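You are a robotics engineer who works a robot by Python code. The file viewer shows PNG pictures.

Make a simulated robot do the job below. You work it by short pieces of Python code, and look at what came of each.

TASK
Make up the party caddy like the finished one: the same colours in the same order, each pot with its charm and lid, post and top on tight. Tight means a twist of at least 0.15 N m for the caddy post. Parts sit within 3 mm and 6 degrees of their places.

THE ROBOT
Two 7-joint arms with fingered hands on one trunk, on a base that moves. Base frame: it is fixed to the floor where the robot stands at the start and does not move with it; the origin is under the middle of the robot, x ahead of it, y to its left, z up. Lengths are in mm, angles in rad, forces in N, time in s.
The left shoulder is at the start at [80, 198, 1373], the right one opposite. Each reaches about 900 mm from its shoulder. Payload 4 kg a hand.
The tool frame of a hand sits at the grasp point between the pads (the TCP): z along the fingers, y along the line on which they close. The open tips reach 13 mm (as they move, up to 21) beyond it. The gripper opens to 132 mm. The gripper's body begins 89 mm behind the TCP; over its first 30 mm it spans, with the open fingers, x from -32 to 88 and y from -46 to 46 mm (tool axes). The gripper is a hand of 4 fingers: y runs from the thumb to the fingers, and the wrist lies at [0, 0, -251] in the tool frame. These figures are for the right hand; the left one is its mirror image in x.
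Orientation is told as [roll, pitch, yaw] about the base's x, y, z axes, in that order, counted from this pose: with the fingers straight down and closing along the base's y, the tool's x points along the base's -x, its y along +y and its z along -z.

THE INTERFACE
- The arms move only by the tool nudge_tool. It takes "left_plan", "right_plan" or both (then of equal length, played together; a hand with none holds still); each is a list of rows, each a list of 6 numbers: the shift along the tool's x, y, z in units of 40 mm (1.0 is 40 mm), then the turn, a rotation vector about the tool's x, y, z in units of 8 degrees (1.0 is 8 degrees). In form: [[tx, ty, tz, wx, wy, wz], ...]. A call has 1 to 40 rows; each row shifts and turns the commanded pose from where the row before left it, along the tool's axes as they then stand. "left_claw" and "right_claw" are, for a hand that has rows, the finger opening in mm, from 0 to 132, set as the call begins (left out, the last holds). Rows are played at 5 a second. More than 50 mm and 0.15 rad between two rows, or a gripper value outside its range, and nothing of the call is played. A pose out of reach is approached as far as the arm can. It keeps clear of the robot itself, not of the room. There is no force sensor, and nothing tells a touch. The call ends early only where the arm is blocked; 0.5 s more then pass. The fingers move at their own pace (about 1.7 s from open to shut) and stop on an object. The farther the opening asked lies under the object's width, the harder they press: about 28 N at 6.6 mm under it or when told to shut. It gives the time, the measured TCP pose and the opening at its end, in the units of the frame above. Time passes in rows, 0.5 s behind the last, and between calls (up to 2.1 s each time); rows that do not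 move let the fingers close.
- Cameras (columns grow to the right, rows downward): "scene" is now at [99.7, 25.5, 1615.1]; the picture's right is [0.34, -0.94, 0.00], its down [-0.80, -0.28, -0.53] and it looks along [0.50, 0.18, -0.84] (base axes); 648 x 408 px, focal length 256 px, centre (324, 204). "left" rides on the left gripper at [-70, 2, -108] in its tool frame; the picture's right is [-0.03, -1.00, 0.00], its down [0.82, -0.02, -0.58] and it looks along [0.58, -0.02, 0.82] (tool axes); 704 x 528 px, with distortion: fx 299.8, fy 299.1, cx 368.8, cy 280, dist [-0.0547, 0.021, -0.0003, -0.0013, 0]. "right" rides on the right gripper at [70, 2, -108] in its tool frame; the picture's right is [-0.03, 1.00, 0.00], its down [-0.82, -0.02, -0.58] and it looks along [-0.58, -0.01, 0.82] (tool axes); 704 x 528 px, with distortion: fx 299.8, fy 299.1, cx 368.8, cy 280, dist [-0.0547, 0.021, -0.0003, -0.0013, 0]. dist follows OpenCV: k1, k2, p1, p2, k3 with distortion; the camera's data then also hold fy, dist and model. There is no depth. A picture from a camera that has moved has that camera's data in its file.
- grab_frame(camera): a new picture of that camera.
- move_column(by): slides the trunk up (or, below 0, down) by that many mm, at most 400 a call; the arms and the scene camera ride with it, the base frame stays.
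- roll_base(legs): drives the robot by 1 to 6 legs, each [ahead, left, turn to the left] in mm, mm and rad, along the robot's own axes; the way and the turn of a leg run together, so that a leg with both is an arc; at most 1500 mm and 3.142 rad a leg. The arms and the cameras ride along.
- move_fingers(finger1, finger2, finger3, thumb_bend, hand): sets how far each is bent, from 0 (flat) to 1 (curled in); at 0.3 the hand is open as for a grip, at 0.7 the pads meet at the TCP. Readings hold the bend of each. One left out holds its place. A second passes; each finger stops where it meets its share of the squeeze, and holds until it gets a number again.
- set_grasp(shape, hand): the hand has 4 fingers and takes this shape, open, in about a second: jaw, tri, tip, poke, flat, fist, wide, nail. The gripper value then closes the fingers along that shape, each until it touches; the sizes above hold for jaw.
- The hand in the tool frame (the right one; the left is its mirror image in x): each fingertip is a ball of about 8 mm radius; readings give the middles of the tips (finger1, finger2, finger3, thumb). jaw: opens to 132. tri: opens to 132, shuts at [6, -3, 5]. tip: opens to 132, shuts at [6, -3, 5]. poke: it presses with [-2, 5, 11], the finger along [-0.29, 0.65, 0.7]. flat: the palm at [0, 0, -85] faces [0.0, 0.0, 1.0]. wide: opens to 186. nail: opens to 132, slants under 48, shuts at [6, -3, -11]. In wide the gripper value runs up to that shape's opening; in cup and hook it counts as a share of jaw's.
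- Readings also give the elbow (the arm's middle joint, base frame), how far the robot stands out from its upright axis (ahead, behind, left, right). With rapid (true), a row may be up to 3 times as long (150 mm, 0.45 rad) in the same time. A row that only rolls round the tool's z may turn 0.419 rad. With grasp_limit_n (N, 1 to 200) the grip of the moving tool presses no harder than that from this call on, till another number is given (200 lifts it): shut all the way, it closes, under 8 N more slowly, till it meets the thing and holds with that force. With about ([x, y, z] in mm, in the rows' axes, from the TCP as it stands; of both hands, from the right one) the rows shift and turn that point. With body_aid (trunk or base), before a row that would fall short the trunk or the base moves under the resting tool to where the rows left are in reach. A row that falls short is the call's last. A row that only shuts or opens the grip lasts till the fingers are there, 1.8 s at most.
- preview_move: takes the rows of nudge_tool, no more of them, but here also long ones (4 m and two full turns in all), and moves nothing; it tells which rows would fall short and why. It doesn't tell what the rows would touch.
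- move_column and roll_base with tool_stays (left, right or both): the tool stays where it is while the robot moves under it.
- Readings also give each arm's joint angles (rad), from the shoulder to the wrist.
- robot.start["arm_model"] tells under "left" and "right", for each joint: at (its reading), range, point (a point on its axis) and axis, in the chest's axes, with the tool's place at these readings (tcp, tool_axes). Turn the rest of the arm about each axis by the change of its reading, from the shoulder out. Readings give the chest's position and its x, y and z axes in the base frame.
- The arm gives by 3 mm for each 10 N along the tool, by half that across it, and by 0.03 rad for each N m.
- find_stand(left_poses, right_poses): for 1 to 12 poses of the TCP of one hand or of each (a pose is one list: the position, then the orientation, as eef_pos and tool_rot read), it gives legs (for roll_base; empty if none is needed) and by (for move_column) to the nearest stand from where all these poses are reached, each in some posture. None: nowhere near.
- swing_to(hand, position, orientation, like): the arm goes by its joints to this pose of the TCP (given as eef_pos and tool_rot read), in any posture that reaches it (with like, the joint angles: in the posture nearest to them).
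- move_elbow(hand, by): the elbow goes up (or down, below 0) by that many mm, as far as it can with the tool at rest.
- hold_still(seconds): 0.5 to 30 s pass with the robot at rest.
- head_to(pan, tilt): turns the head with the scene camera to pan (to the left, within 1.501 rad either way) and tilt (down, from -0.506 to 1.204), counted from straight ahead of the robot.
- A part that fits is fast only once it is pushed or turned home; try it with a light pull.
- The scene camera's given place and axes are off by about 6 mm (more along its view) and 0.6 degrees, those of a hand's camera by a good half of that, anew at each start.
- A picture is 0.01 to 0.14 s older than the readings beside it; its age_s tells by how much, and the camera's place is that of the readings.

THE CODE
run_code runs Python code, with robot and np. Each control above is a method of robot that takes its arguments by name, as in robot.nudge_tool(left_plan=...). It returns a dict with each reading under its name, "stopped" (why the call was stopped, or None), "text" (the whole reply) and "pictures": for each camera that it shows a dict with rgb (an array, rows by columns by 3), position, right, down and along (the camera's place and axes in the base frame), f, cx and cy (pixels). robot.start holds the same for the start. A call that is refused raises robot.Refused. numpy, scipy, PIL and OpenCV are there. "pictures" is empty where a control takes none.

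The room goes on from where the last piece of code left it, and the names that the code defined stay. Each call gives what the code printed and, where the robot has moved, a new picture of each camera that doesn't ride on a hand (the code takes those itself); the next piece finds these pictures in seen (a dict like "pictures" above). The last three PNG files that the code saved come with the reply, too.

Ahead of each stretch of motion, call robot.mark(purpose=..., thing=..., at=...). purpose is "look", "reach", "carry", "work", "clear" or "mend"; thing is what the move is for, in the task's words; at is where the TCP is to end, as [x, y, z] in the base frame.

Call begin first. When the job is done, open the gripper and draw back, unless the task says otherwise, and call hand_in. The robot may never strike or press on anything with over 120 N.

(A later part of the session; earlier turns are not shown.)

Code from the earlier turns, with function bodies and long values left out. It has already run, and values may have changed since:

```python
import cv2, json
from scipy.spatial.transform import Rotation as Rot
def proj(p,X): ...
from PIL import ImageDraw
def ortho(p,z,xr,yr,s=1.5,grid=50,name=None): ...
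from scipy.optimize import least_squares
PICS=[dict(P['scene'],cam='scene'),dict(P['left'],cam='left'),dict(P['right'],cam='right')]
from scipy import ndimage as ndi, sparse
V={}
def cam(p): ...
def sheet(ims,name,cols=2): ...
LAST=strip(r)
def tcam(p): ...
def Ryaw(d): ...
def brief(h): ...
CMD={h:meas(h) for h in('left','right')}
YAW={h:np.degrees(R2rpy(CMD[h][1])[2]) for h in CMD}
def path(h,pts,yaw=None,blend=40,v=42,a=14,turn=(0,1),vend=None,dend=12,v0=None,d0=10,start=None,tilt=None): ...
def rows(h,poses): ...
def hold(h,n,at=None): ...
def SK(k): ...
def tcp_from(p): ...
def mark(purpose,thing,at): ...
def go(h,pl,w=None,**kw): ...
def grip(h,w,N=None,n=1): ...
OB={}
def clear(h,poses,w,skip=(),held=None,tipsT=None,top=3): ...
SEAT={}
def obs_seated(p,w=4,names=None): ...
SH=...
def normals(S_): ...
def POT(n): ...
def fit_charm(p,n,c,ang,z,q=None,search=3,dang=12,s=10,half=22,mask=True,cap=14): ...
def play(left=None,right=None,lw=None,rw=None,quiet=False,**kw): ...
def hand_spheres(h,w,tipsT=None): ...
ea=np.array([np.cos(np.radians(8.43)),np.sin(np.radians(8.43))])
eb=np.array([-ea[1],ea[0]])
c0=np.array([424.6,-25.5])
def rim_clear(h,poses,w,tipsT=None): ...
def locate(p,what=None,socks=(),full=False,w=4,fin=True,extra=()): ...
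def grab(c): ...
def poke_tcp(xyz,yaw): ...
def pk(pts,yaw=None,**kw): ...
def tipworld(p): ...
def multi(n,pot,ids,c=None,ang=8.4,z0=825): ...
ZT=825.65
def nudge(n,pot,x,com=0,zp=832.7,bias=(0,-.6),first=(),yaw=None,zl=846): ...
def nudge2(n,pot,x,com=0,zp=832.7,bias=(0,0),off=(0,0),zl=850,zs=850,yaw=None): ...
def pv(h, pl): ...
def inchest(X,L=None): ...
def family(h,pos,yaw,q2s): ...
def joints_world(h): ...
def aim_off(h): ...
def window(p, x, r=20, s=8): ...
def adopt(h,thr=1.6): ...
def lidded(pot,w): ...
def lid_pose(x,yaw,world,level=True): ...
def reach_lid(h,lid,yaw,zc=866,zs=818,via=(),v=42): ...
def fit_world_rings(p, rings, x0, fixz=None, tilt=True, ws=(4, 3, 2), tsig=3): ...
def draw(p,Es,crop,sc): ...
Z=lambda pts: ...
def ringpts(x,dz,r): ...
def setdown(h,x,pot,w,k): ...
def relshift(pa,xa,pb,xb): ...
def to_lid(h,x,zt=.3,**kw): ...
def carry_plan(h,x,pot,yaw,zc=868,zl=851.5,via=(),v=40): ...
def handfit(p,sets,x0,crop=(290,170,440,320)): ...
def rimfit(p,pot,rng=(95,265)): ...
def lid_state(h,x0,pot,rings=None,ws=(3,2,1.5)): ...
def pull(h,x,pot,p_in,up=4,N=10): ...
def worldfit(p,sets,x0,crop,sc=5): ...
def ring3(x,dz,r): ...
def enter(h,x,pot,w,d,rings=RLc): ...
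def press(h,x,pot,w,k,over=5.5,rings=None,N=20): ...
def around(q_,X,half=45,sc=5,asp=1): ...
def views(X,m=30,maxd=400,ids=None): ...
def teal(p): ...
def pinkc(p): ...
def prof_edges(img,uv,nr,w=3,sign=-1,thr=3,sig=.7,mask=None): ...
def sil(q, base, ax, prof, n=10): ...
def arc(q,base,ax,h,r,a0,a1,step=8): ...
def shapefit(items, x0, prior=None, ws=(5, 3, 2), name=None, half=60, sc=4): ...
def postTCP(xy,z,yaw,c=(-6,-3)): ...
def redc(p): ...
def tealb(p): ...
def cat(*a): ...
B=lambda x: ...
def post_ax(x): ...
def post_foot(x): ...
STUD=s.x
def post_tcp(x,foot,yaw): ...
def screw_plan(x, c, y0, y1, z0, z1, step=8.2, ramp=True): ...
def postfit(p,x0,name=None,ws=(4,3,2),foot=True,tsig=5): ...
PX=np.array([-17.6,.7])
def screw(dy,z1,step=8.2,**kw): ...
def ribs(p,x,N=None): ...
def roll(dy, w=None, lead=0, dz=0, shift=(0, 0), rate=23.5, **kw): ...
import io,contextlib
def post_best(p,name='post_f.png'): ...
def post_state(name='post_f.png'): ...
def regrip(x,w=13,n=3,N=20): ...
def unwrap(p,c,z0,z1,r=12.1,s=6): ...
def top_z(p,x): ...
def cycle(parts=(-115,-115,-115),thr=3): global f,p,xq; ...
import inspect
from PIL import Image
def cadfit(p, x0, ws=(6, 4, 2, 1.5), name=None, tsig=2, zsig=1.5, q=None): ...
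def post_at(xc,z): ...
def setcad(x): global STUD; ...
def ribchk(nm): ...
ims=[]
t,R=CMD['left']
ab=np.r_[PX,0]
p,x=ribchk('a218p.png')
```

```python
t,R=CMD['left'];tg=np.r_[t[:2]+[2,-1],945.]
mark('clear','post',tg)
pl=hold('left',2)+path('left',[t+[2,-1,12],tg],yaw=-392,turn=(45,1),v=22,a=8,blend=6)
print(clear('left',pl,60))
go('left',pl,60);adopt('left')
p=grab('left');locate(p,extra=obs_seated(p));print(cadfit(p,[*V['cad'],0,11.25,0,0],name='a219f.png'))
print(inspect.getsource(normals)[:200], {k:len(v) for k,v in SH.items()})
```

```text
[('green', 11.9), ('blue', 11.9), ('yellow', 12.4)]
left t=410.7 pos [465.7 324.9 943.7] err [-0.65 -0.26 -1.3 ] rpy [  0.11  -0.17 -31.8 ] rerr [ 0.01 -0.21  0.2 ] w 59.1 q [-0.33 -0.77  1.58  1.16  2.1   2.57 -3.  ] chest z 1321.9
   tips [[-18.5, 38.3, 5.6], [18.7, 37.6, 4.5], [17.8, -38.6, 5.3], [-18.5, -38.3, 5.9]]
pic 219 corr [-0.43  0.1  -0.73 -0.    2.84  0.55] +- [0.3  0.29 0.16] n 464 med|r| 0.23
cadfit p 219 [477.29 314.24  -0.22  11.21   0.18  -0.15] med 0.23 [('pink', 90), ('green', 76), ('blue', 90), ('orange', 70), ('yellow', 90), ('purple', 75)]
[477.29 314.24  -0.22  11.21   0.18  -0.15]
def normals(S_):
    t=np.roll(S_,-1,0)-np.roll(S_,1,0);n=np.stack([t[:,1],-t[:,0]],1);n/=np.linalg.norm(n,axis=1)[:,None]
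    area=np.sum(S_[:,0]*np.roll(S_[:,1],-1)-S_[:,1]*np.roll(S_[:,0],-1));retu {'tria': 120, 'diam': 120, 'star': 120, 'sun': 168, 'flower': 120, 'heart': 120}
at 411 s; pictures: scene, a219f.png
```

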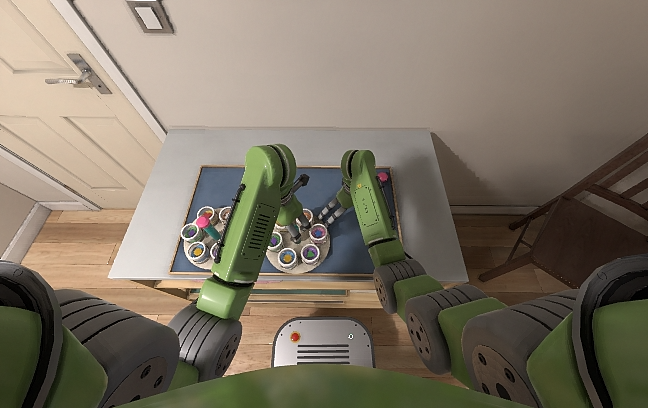

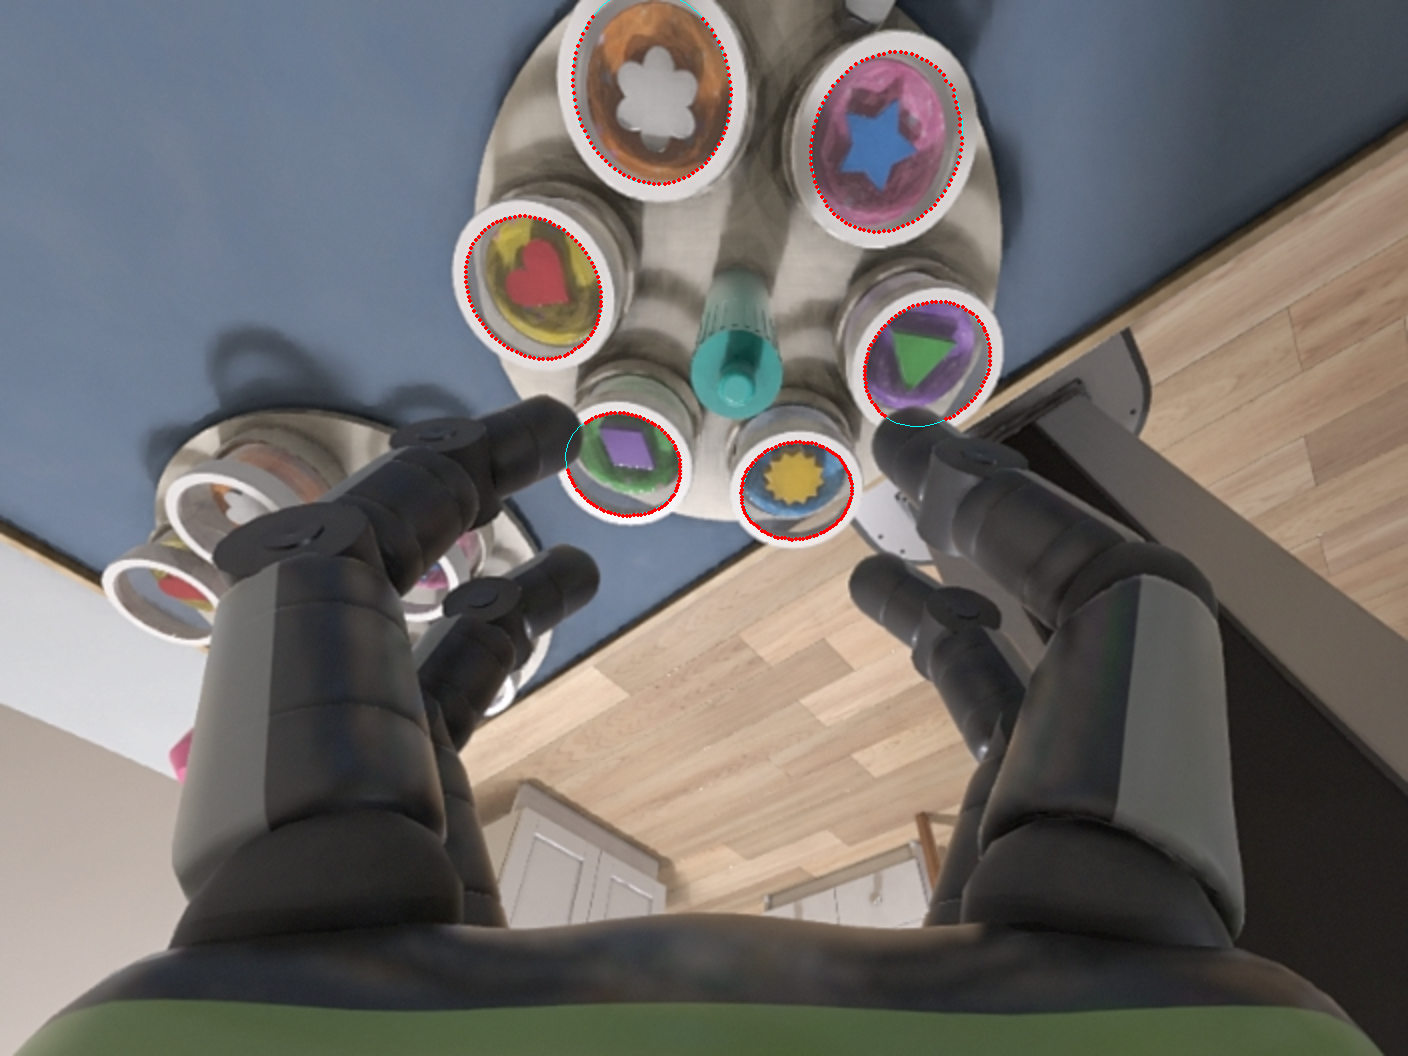

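```python
CH={'yellow':'heart','green':'diam','blue':'sun','purple':'tria','pink':'star','orange':'flower'}
ang=np.degrees(V['cada'][0]);print('caddy angle',ang)
def charms(p,names=CH,nm=None):
    ims=[]
    for n in names:
        with contextlib.redirect_stdout(io.StringIO()): x,I=fit_charm(p,CH[n],POT(n),ang,ZT)
        k=SEAT[n];print('p%d'%p['id'],n,CH[n],'off pot',x[:2]-POT(n),'%.1f'%np.linalg.norm(x[:2]-POT(n)),'off socket %.1f'%np.linalg.norm(x[:2]-SK(k)),'dang %.1f'%(x[2]-ang));ims.append(I)
    if nm: sheet(ims,nm,3)
    return ims
charms(p,nm='a219c.png')
ims=charms(PICS[213],['orange','pink'])+charms(PICS[212],['yellow'])+charms(PICS[211],['purple'])+charms(PICS[218],['orange','pink']);sheet(ims,'a219d.png',3)
for n in CH: print(n,POT(n)-SK(SEAT[n]))
```

```text
caddy angle 19.636396247114508
p219 yellow heart off pot [0.29 0.4 ] 0.5 off socket 0.6 dang 0.8
p219 green diam off pot [ 1.3  -0.14] 1.3 off socket 1.5 dang -1.8
p219 blue sun off pot [0.1  0.38] 0.4 off socket 0.3 dang 3.0
p219 purple tria off pot [-0.55 -0.42] 0.7 off socket 1.3 dang 1.8
p219 pink star off pot [0.28 0.08] 0.3 off socket 1.1 dang 0.3
p219 orange flower off pot [-0.91  0.78] 1.2 off socket 2.0 dang 3.8
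p213 orange flower off pot [-0.85  0.83] 1.2 off socket 2.0 dang 3.0
p213 pink star off pot [0.34 0.23] 0.4 off socket 1.3 dang -0.9
p212 yellow heart off pot [0.21 0.41] 0.5 off socket 0.6 dang -0.0
p211 purple tria off pot [-0.57 -0.5 ] 0.8 off socket 1.3 dang 2.0
p218 orange flower off pot [-0.67  0.88] 1.1 off socket 2.1 dang 2.5
p218 pink star off pot [0.58 0.31] 0.7 off socket 1.5 dang -0.1
yellow [-0.21  0.17]
green [0.17 0.56]
blue [-0.2  -0.63]
purple [-0.49  1.25]
pink [0.35 0.85]
orange [0.8  1.21]
at 411 s; pictures: a219c.png, a219d.png
```

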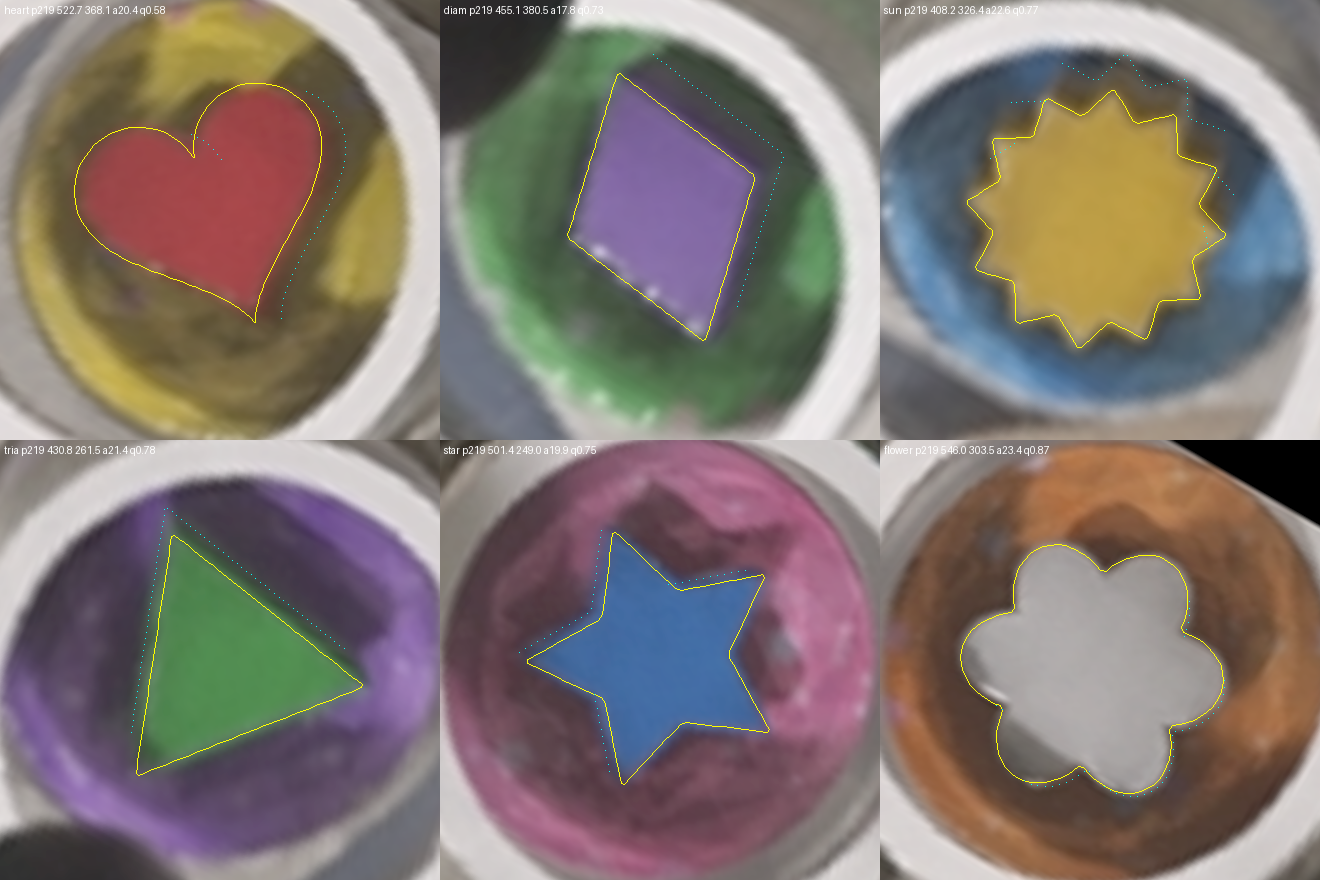

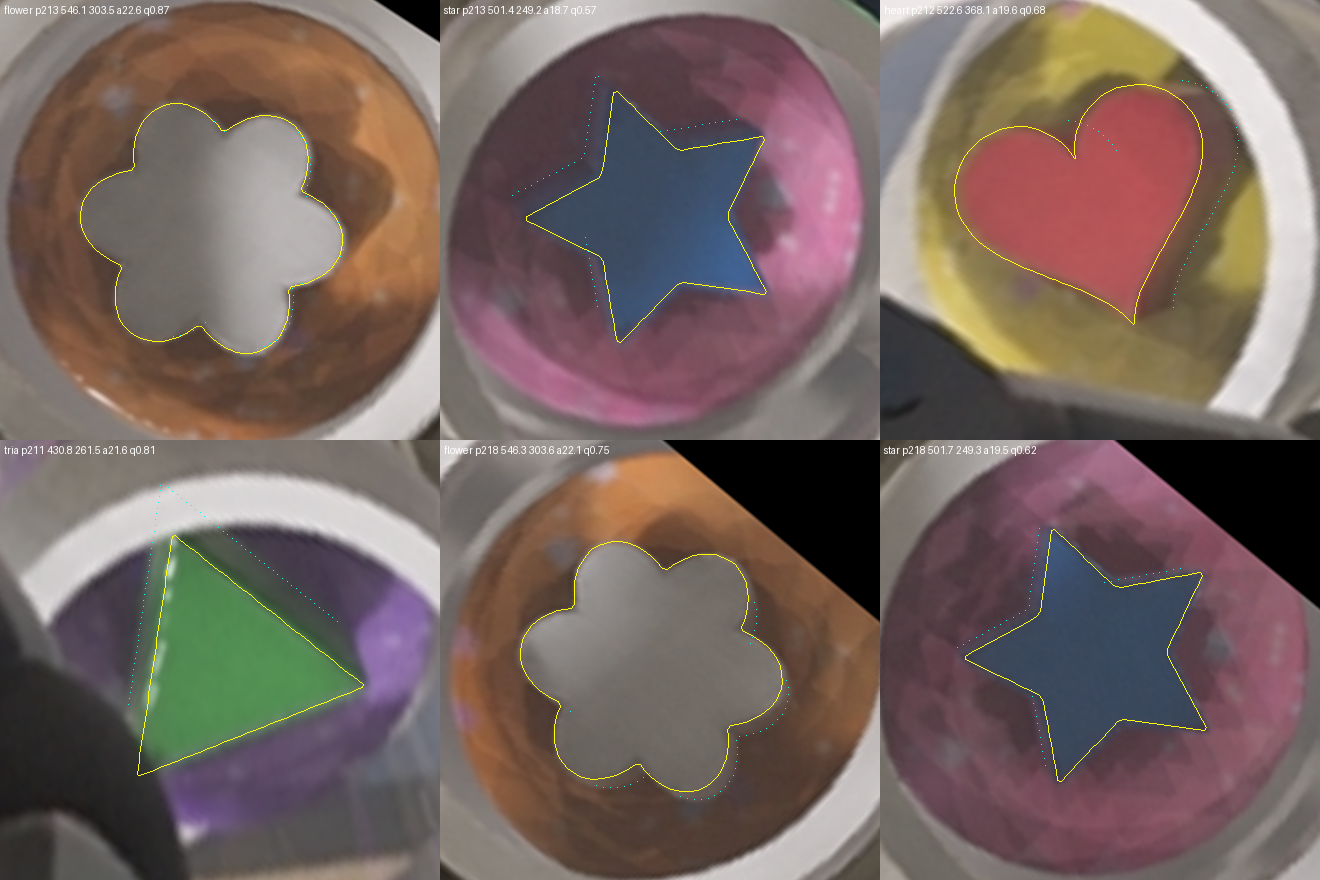

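```python
K=np.array([765.2,56.8,803.])
ims=[]
for i in (143,144,132,167,165,36,28,183):
    q=cam(PICS[i]);d=np.linalg.norm(q['position']-K);half=int(max(18,32*300/d));ims.append(around(PICS[i],K,half,340/(2*half)));print(i,PICS[i]['cam'],q['position'],round(d))
M=np.array([451.35,572.08,903])
for i in (4,104,105,5):
    q=cam(PICS[i]);d=np.linalg.norm(q['position']-M);half=int(max(18,32*300/d));ims.append(around(PICS[i],M,half,340/(2*half)));print(i,PICS[i]['cam'],q['position'],round(d))
sheet(ims,'a220k.png',4)
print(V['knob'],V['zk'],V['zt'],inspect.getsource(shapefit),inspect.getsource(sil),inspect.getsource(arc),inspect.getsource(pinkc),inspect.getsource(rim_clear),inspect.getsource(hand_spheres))
```

```text
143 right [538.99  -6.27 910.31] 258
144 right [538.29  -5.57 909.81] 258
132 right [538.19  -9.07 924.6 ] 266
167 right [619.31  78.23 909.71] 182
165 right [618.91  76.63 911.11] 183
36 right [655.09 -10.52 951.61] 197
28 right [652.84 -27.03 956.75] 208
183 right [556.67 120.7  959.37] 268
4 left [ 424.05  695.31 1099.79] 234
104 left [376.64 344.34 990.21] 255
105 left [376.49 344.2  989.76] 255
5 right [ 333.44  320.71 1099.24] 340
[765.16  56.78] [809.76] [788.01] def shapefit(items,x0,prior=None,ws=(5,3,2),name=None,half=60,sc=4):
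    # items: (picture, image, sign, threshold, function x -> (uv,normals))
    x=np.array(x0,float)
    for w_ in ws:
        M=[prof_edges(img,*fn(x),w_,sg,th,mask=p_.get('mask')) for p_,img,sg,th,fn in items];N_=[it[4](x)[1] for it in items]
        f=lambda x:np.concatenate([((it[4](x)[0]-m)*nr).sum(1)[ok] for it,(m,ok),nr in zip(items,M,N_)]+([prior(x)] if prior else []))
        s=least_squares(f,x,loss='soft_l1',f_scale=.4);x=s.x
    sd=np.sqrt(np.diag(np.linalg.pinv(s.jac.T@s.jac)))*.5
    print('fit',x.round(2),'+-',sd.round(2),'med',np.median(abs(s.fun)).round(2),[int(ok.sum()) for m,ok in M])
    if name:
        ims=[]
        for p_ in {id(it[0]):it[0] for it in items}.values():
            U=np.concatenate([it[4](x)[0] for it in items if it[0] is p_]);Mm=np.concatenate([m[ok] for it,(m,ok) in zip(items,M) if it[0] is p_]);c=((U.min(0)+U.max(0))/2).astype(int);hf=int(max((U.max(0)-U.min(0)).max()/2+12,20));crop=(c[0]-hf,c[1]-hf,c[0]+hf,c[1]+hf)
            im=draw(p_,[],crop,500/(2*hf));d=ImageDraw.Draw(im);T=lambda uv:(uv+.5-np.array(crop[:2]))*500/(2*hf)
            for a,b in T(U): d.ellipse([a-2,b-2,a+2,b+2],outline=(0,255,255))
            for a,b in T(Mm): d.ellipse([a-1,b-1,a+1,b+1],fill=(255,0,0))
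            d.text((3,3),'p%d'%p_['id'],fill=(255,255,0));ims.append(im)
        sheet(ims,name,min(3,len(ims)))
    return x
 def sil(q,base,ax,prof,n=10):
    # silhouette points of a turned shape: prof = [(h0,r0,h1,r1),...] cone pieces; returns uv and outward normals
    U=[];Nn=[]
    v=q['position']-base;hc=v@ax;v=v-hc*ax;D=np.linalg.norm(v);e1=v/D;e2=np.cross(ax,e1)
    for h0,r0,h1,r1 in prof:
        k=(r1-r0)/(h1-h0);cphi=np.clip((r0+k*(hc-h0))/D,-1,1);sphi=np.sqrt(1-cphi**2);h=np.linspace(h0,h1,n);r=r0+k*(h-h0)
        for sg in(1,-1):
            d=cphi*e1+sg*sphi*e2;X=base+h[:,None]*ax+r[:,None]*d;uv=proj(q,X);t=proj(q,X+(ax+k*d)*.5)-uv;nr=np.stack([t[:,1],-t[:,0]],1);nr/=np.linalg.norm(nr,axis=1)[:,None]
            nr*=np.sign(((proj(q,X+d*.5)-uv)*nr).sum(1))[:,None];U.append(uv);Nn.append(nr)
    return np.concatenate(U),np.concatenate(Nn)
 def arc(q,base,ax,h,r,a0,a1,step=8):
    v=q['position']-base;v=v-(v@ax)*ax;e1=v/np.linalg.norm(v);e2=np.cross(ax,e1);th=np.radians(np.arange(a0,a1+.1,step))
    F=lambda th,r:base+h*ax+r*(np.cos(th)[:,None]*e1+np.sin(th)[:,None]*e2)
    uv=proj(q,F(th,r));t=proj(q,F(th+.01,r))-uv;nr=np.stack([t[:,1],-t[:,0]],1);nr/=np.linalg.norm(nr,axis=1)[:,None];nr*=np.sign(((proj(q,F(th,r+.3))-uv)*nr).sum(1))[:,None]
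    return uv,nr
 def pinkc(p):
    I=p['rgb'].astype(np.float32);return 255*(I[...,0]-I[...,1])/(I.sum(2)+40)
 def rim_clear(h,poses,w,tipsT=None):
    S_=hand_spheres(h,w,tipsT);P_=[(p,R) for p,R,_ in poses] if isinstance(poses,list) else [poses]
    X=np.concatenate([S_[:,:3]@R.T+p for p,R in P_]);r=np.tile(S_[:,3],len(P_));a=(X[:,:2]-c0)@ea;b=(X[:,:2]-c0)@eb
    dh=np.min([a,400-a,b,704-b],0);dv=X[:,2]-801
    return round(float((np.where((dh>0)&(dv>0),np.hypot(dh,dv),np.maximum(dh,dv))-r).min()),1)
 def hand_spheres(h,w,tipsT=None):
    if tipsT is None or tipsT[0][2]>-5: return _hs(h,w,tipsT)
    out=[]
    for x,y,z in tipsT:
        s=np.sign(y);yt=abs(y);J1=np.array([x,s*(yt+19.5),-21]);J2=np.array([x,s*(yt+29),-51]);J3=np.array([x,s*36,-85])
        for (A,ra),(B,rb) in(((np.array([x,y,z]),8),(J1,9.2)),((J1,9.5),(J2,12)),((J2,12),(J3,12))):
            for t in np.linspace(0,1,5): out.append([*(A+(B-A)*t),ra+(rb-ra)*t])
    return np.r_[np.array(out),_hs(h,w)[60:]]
at 411 s; pictures: a220k.png
```

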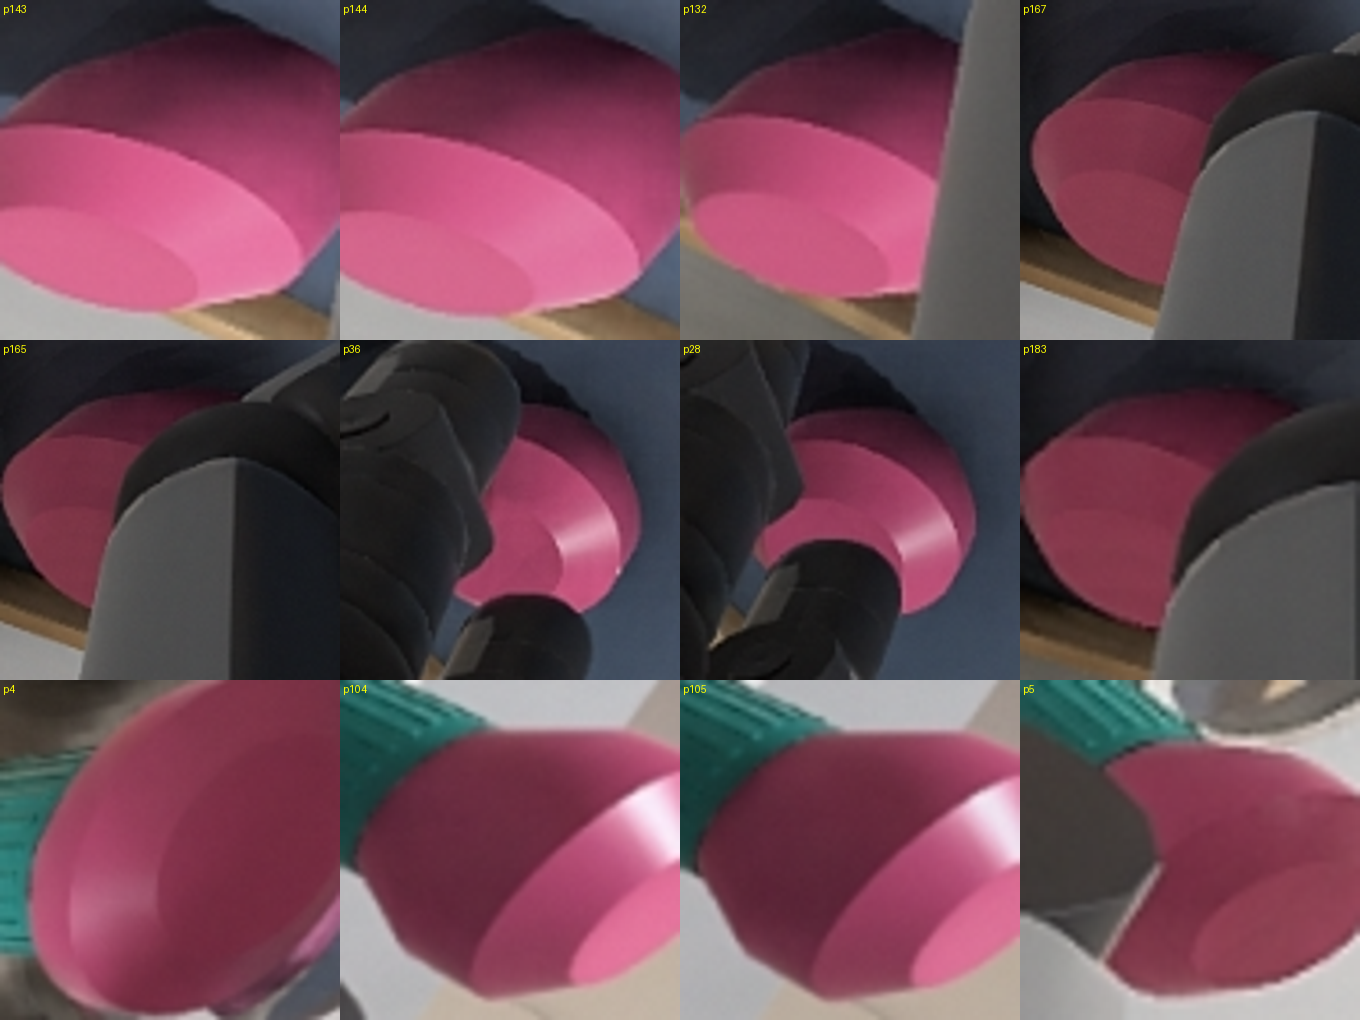

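```python
from scipy.spatial import ConvexHull
def kcont(p,X,rad=34):
    q=cam(p);u,v=proj(q,np.array([X],float))[0];d=np.linalg.norm(q['position']-X);hf=int(rad*300/((X-q['position'])@q['along'])*1.5)
    x0,y0=max(int(u-hf),0),max(int(v-hf),0);I=p['rgb'][y0:int(v+hf),x0:int(u+hf)].astype(np.float32);s=4
    I=cv2.resize(cv2.GaussianBlur(I,(0,0),.5),None,fx=s,fy=s,interpolation=cv2.INTER_CUBIC)
    D=I[...,0]-I[...,1]+.6*np.minimum(I[...,2]-I[...,1],0)*3
    m=D>25;lab,n=ndi.label(m);k=np.argmax(np.bincount(lab.ravel())[1:])+1;m=ndi.binary_fill_holes(lab==k)
    # half-level edge
    inn=ndi.binary_erosion(m,iterations=8);out=~ndi.binary_dilation(m,iterations=8)
    def near(mm):
        idx=ndi.distance_transform_edt(~mm,return_distances=False,return_indices=True);return D[idx[0],idx[1]]
    m2=ndi.binary_fill_holes(((D>(near(inn)+near(out))/2)&~out)|inn)
    c=max(cv2.findContours(m2.astype(np.uint8),cv2.RETR_EXTERNAL,cv2.CHAIN_APPROX_NONE)[0],key=len)[:,0][::8].astype(float)
    uv=(c+.5)/s-.5+[x0,y0];ok=(c[:,0]>6)&(c[:,1]>6)&(c[:,0]<I.shape[1]-7)&(c[:,1]<I.shape[0]-7)
    if p.get('mask') is not None:
        mk=ndi.binary_dilation(p['mask'],iterations=2);ok&=~mk[np.clip(uv[:,1].round().astype(int),0,527),np.clip(uv[:,0].round().astype(int),0,703)]
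    return uv[ok]
TH=np.linspace(0,2*np.pi,91)[:-1]
def krings(b,pr,ax=np.array([0,0,1.])):
    e1=np.cross(ax,[0,1,0.]);e1/=np.linalg.norm(e1);e2=np.cross(ax,e1);hs=[0,pr[1],pr[3],pr[5]];rs=[pr[0],pr[2],pr[4],pr[6]]
    return [b+h*ax+r*(np.cos(TH)[:,None]*e1+np.sin(TH)[:,None]*e2) for h,r in zip(hs,rs)]
def hulld(q,rings,m):
    H=ConvexHull(proj(q,np.concatenate(rings)));return (m@H.equations[:,:2].T+H.equations[:,2]).max(1)
KI=[143,132,167,36,28,183];MI=[4,104,5]
KC={i:kcont(PICS[i],K if i in KI else M) for i in KI+MI};QQ={i:cam(PICS[i]) for i in KC}
def kres(x):
    pr=x[:7];o=[]
    for j,i in enumerate(KI+MI):
        b=np.r_[x[7:9],788.0] if i in KI else x[9:12];sh=x[12+2*j:14+2*j]
        o+=[hulld(QQ[i],krings(b,pr),KC[i]+sh),sh/.5]
    return np.concatenate(o)
x0=np.r_[13,10,20,20,18,26,10,765.2,56.8,451.3,572,892,np.zeros(18)]
s=least_squares(kres,x0,loss='cauchy',f_scale=.7);kx=s.x;print(kx,np.median(abs(s.fun)))
def kdraw(p,q,rings,m,sc=None):
    U=proj(q,np.concatenate(rings));c=((U.min(0)+U.max(0))/2).astype(int);hf=int((U.max(0)-U.min(0)).max()/2+10)
    return draw(p,[(proj(q,np.r_[r,r[:1]]),m) for r in rings],(c[0]-hf,c[1]-hf,c[0]+hf,c[1]+hf),440/(2*hf))
sheet([kdraw(PICS[i],QQ[i],krings(np.r_[kx[7:9],788.0] if i in KI else kx[9:12],kx[:7]),KC[i]) for i in KC],'a221k.png',3)
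```

```text
[ 11.58  11.49  17.97  21.11  18.09  27.3   11.02 763.92  57.79 450.8
 572.3  891.64   1.92  -0.21  -0.17   0.85   0.01  -0.31  -0.24   1.02
  -0.12   0.57   1.26  -0.18  -0.02   1.11   0.01   0.19   1.32   0.08] 0.2170014147544066
at 411 s; pictures: a221k.png
```

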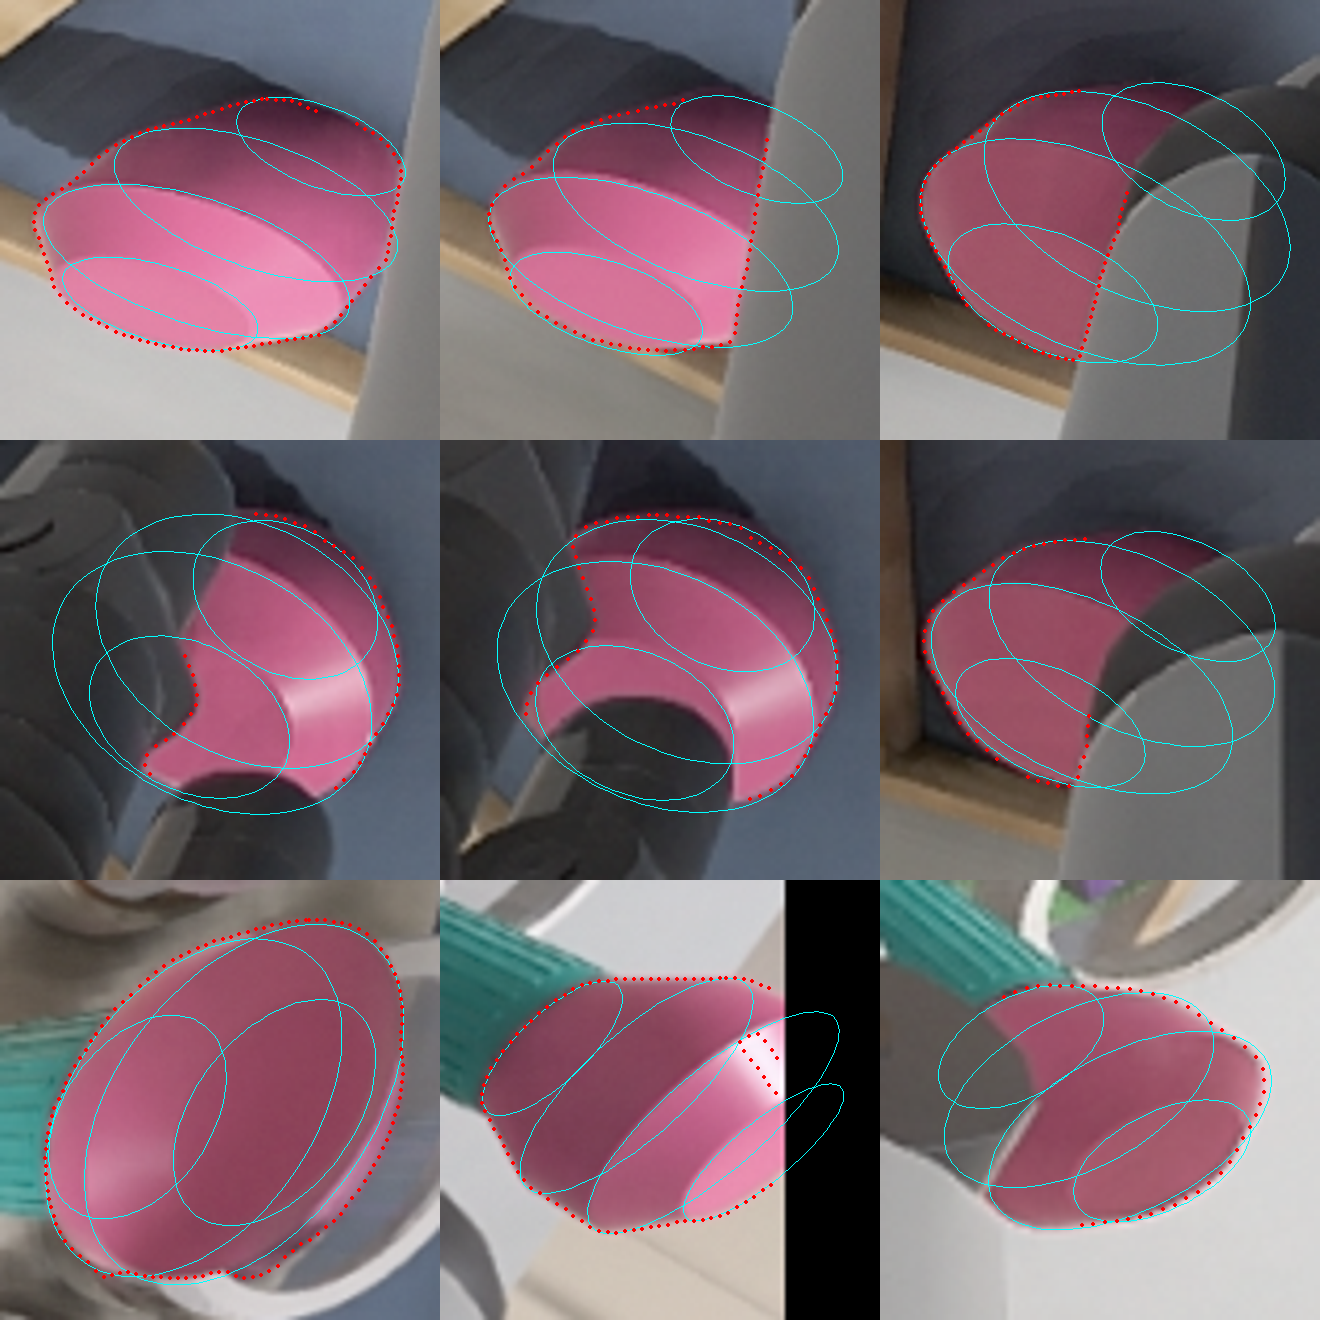

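```python
KP=kx[:7].copy();KN=kx[7:9].copy();OB['knob']=(*KN,18,815.3);OB['post']=(*STUD[:2],12,902)
print((KN-c0)@ea,(KN-c0)@eb)
tl=np.array([640,520,945.]);plL=path('left',[tl],yaw=-309,turn=(0,.9));print(len(plL),pv('left',plL),clear('left',plL,60))
t,R=CMD['right'];away=-R[:,1]
r1=t+away*22+[0,0,46];plR=path('right',[t+[0,0,9]+away*1,r1],blend=6,v=16,a=5,v0=4,d0=5)
tw=np.array([[18,102,-13],[-18,102,-13],[-18,-102,-13],[18,-102,-13.]])
print(len(plR),pv('right',plR),clear('right',plR[3:],186,tipsT=tw,top=5))
st=(r1,R,YAW['right']);G=np.r_[KN,808.5]
p2=path('right',[np.r_[KN,846]+[-60,40,10],np.r_[KN,846]],yaw=96,start=st);print(len(p2))
p3=path('right',[G],start=(p2[-1][0],p2[-1][1],96));print(rim_clear('right',p3,44))
p4=path('right',[G+[0,0,130],np.r_[STUD[:2],945]],yaw=96,start=(G,p2[-1][1],96));p5=path('right',[np.r_[STUD[:2],905]],start=p4[-1])
rr=robot.preview_move(right_plan=rows('right',[plR[-1],p2[len(p2)//2],p2[-1],p3[-1],p4[3]]));print(rr['text'][:300])
```

```text
347.86456944149825 32.645690248162445
14 ok [('post', 30.0), ('green', 92.6), ('yellow', 92.6)]
7 ok [('pink', -21.0), ('sock4', -14.2), ('orange', -14.0), ('sock5', -7.4), ('plate', -6.7)]
10
5.6
every row is in reach
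right fingertips at the last pose, as now bent (base frame): [[663.0, 30.0, 928.0], [659.0, 66.0, 927.0], [862.0, 87.0, 928.0], [865.0, 50.0, 929.0]]
at 411 s; pictures: scene
```

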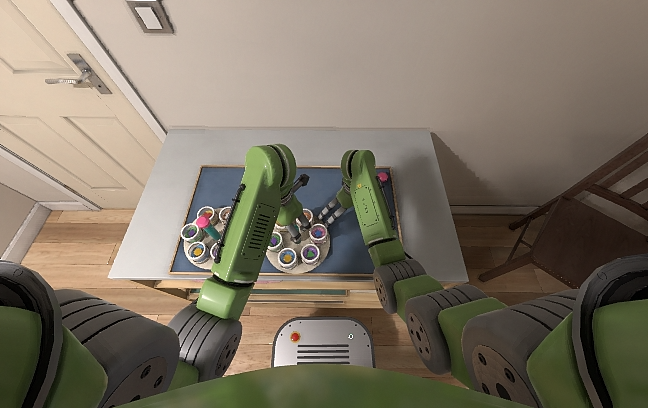

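```python
mark('clear','post',tl)
play(left=plL,right=hold('right',len(plL)-len(plR))+plR);adopt('left');print(aim_off('right'))
mark('reach','top',np.r_[KN,846])
p2=path('right',[np.r_[KN,846]+[-60,40,10],np.r_[KN,846]],yaw=96)
go('right',p2,46,grasp_limit_n=14);adopt('right')
pk=grab('right');Image.fromarray(pk['rgb']).resize((1408,1056)).save('a222r.png');print(LAST['right_shape'])
```

```text
left t=414.0 pos [638.7 520.7 944.7] err [-1.3  0.7 -0.3] rpy [-0.06 -0.06 50.88] rerr [ 0.01 -0.08 -0.12] w 59.1 q [ 0.12  0.26  0.94  0.7   2.21  2.43 -1.9 ] chest z 1321.5
   tips [[-18.5, 38.3, 5.6], [18.7, 37.6, 4.5], [17.8, -38.6, 5.3], [-18.5, -38.3, 5.9]]
right t=414.0 pos [627.4 145.4 831.7] err [ 1.28 -0.76  1.4 ] rpy [ 0.06 -0.17 38.22] rerr [ 0.15 -0.1  -0.18] w 185.5 q [-0.19  0.26  0.16  1.48  2.22  2.42  0.33] chest z 1321.5
   tips [[18.7, 101.3, -13.2], [-18.0, 100.6, -12.1], [-18.3, -102.2, -13.2], [18.7, -101.2, -13.8]]
adopt left [-1.77  0.    0.  ]
[0.11 0.3  0.38]
right t=416.4 pos [762.4  58.1 847.7] err [-1.52  0.31  1.7 ] rpy [ 0.11 -0.23 96.09] rerr [0.22 0.14 0.09] w 52.6 q [ 0.04  0.69  0.08  0.95  2.41  2.13 -0.72] chest z 1315.3
   tips [[17.9, 31.9, 5.0], [-18.2, 31.6, 6.2], [-17.6, -31.5, 5.4], [19.0, -37.5, 6.6]]
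wide
at 416 s; pictures: scene, a222r.png
```

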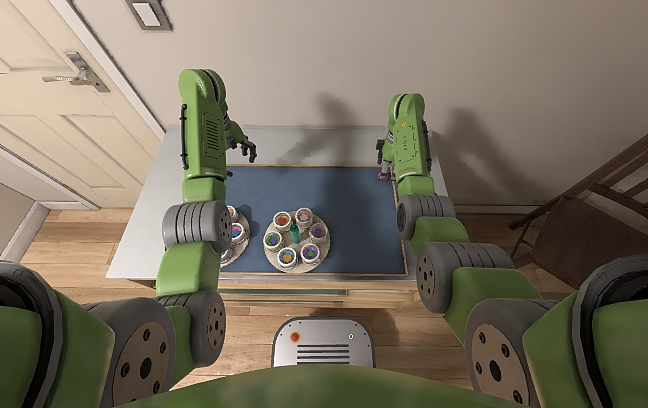

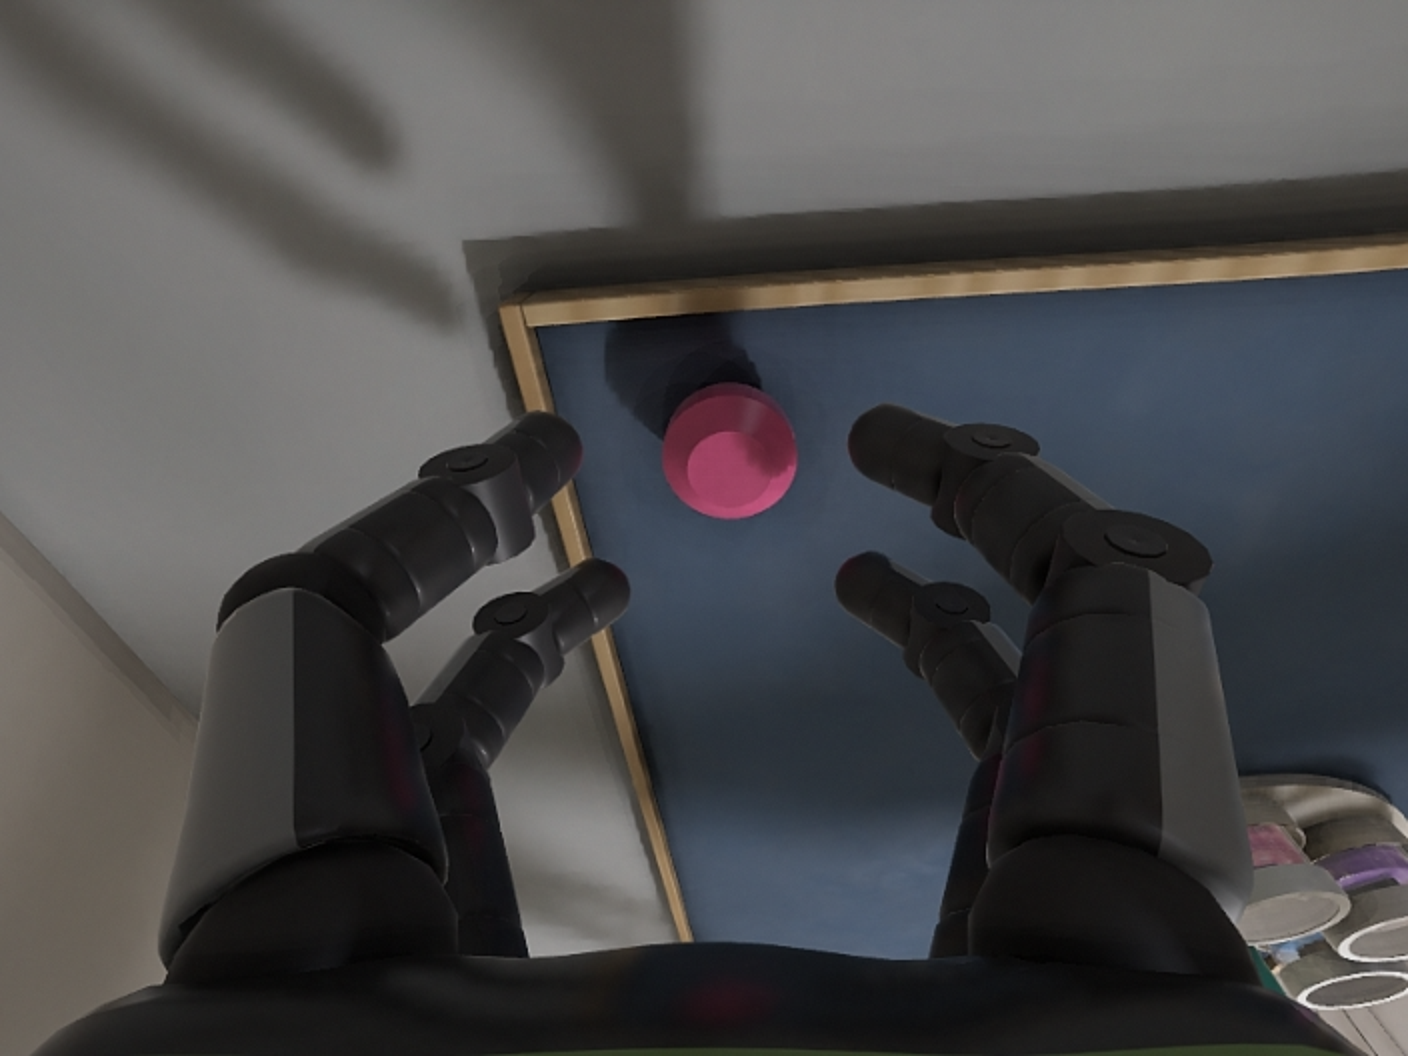

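```python
def kfit(p,q,b0,ax0=(0,0,1.),fixz=None,tsig=.01,name=None,pr=None,ws=(5,3,2),prz=None,mask=True):
    # knob in the frame of q: x = base xyz and two tilts (deg); outline + shoulder + top ring
    pr=KP if pr is None else pr;ax0=np.array(ax0,float);AX=lambda x:Rot.from_rotvec(np.radians([x[3],x[4],0])).as_matrix()@ax0
    P=p['rgb'].astype(np.float32);D=P[...,0]-P[...,1];G=P.mean(2);F=lambda x:(q,x[:3],AX(x))
    items=[(p,D,-1,2.5,lambda x:arc(*F(x),pr[1],pr[2],-70,70,6)),
           (p,D,-1,2.5,lambda x:arc(*F(x),pr[3],pr[4],95,265,6)),
           (p,P[...,0],0,1.2,lambda x:arc(*F(x),pr[3],pr[4],-65,65,8)),
           (p,P[...,0],0,1.2,lambda x:arc(*F(x),pr[5],pr[6],-180,172,10))]
    def pri(x): return np.r_[x[3:]/tsig,0 if fixz is None else (x[2]-fixz)*(prz or 20)]
    return shapefit(items,np.r_[b0,0,0][:5],prior=pri,ws=ws,name=name)
q=cam(pk);xk=kfit(pk,q,np.r_[KN,788],fixz=788,name='a222k.png');xk2=kfit(pk,q,xk)
t,R=tcp_from(pk);print(t,t-CMD['right'][0],R.T@(xk[:3]-t))
im=ortho(q,801,(700,840),(-10,130),5,grid=10);d=ImageDraw.Draw(im)
T=lambda X:((130-X[1])*5,(840-X[0])*5)
for sx in(-18,18):
    for sy in(-31,31):
        X=np.r_[xk[:2],0]+Ryaw(96)@[sx,sy,0];a,b=T(X);d.ellipse([a-40,b-40,a+40,b+40],outline=(255,255,0))
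im.save('a222o.png')
```

```text
fit [763.84  58.22 787.99  -0.    -0.  ] +- [0.06 0.05 0.03 0.01 0.01] med 0.32 [23, 29, 17, 33]
fit [763.84  58.95 786.41   0.    -0.  ] +- [0.05 0.13 0.28 0.01 0.  ] med 0.09 [23, 29, 16, 33]
[763.8   58.14 846.42] [-0.12  0.35  0.42] [ 0.32 -0.17 58.43]
at 416 s; pictures: a222k.png, a222o.png
```

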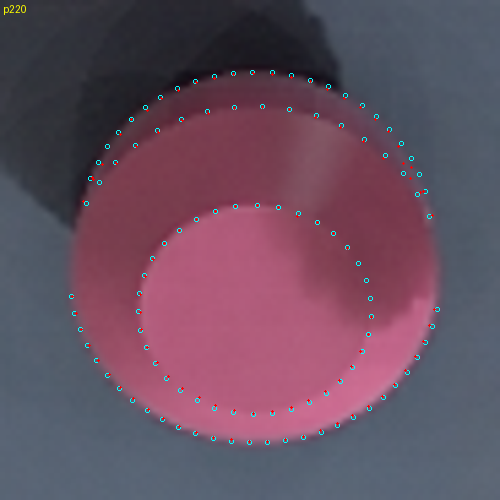

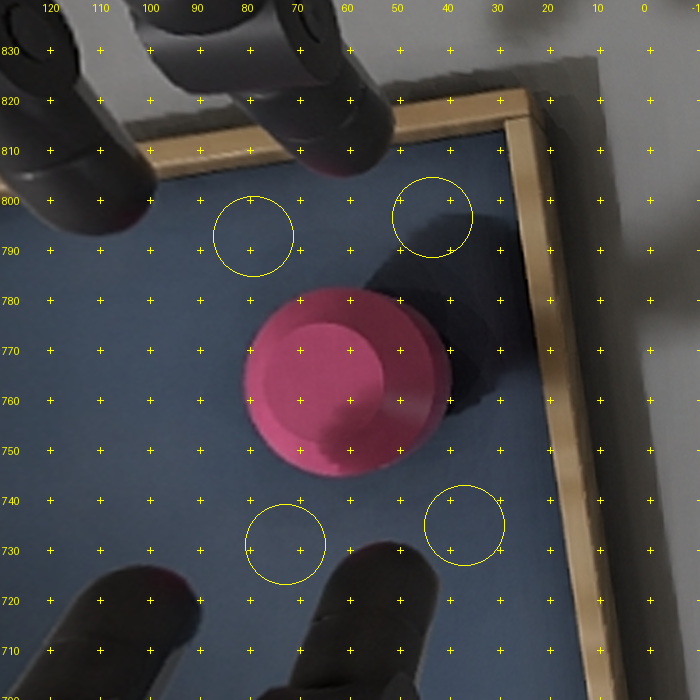

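```python
G=np.array([763.95,58.05,808.4]);mark('reach','top',G)
go('right',path('right',[G],v=16,a=6,vend=5,dend=6),42)
grip('right',10,14,5)
pk2=grab('right');Image.fromarray(pk2['rgb']).resize((1408,1056)).save('a223r.png')
xin=kfit(pk2,tcam(pk2),[0,0,20.5],ax0=(0,0,-1.),tsig=1.5,name='a223k.png')
```

```text
right t=418.5 pos [764.2  57.8 809.2] err [ 0.25 -0.25  0.8 ] rpy [ 0.11 -0.23 95.97] rerr [ 0.22  0.14 -0.03] w 43.4 q [ 0.04  0.74 -0.    0.86  2.51  1.95 -0.62] chest z 1315.3
   tips [[18.5, 29.2, 5.9], [-18.4, 28.8, 5.6], [-18.1, -29.3, 5.4], [19.1, -29.7, 5.5]]
right t=420.3 pos [764.3  57.8 809.1] err [ 0.35 -0.25  0.7 ] rpy [ 0.11 -0.23 95.97] rerr [ 0.22  0.14 -0.03] w 17.5 q [ 0.04  0.74 -0.01  0.86  2.51  1.95 -0.62] chest z 1315.3
   tips [[18.0, 14.5, 3.5], [-17.4, 12.3, 2.7], [-18.2, -10.6, 3.7], [20.0, -12.5, 3.6]]
fit [-0.21 -0.7  20.4  -0.18 -1.08] +- [0.28 0.18 0.28 0.41 0.36] med 0.09 [5, 12, 4, 31]
at 420 s; pictures: scene, a223r.png, a223k.png
```

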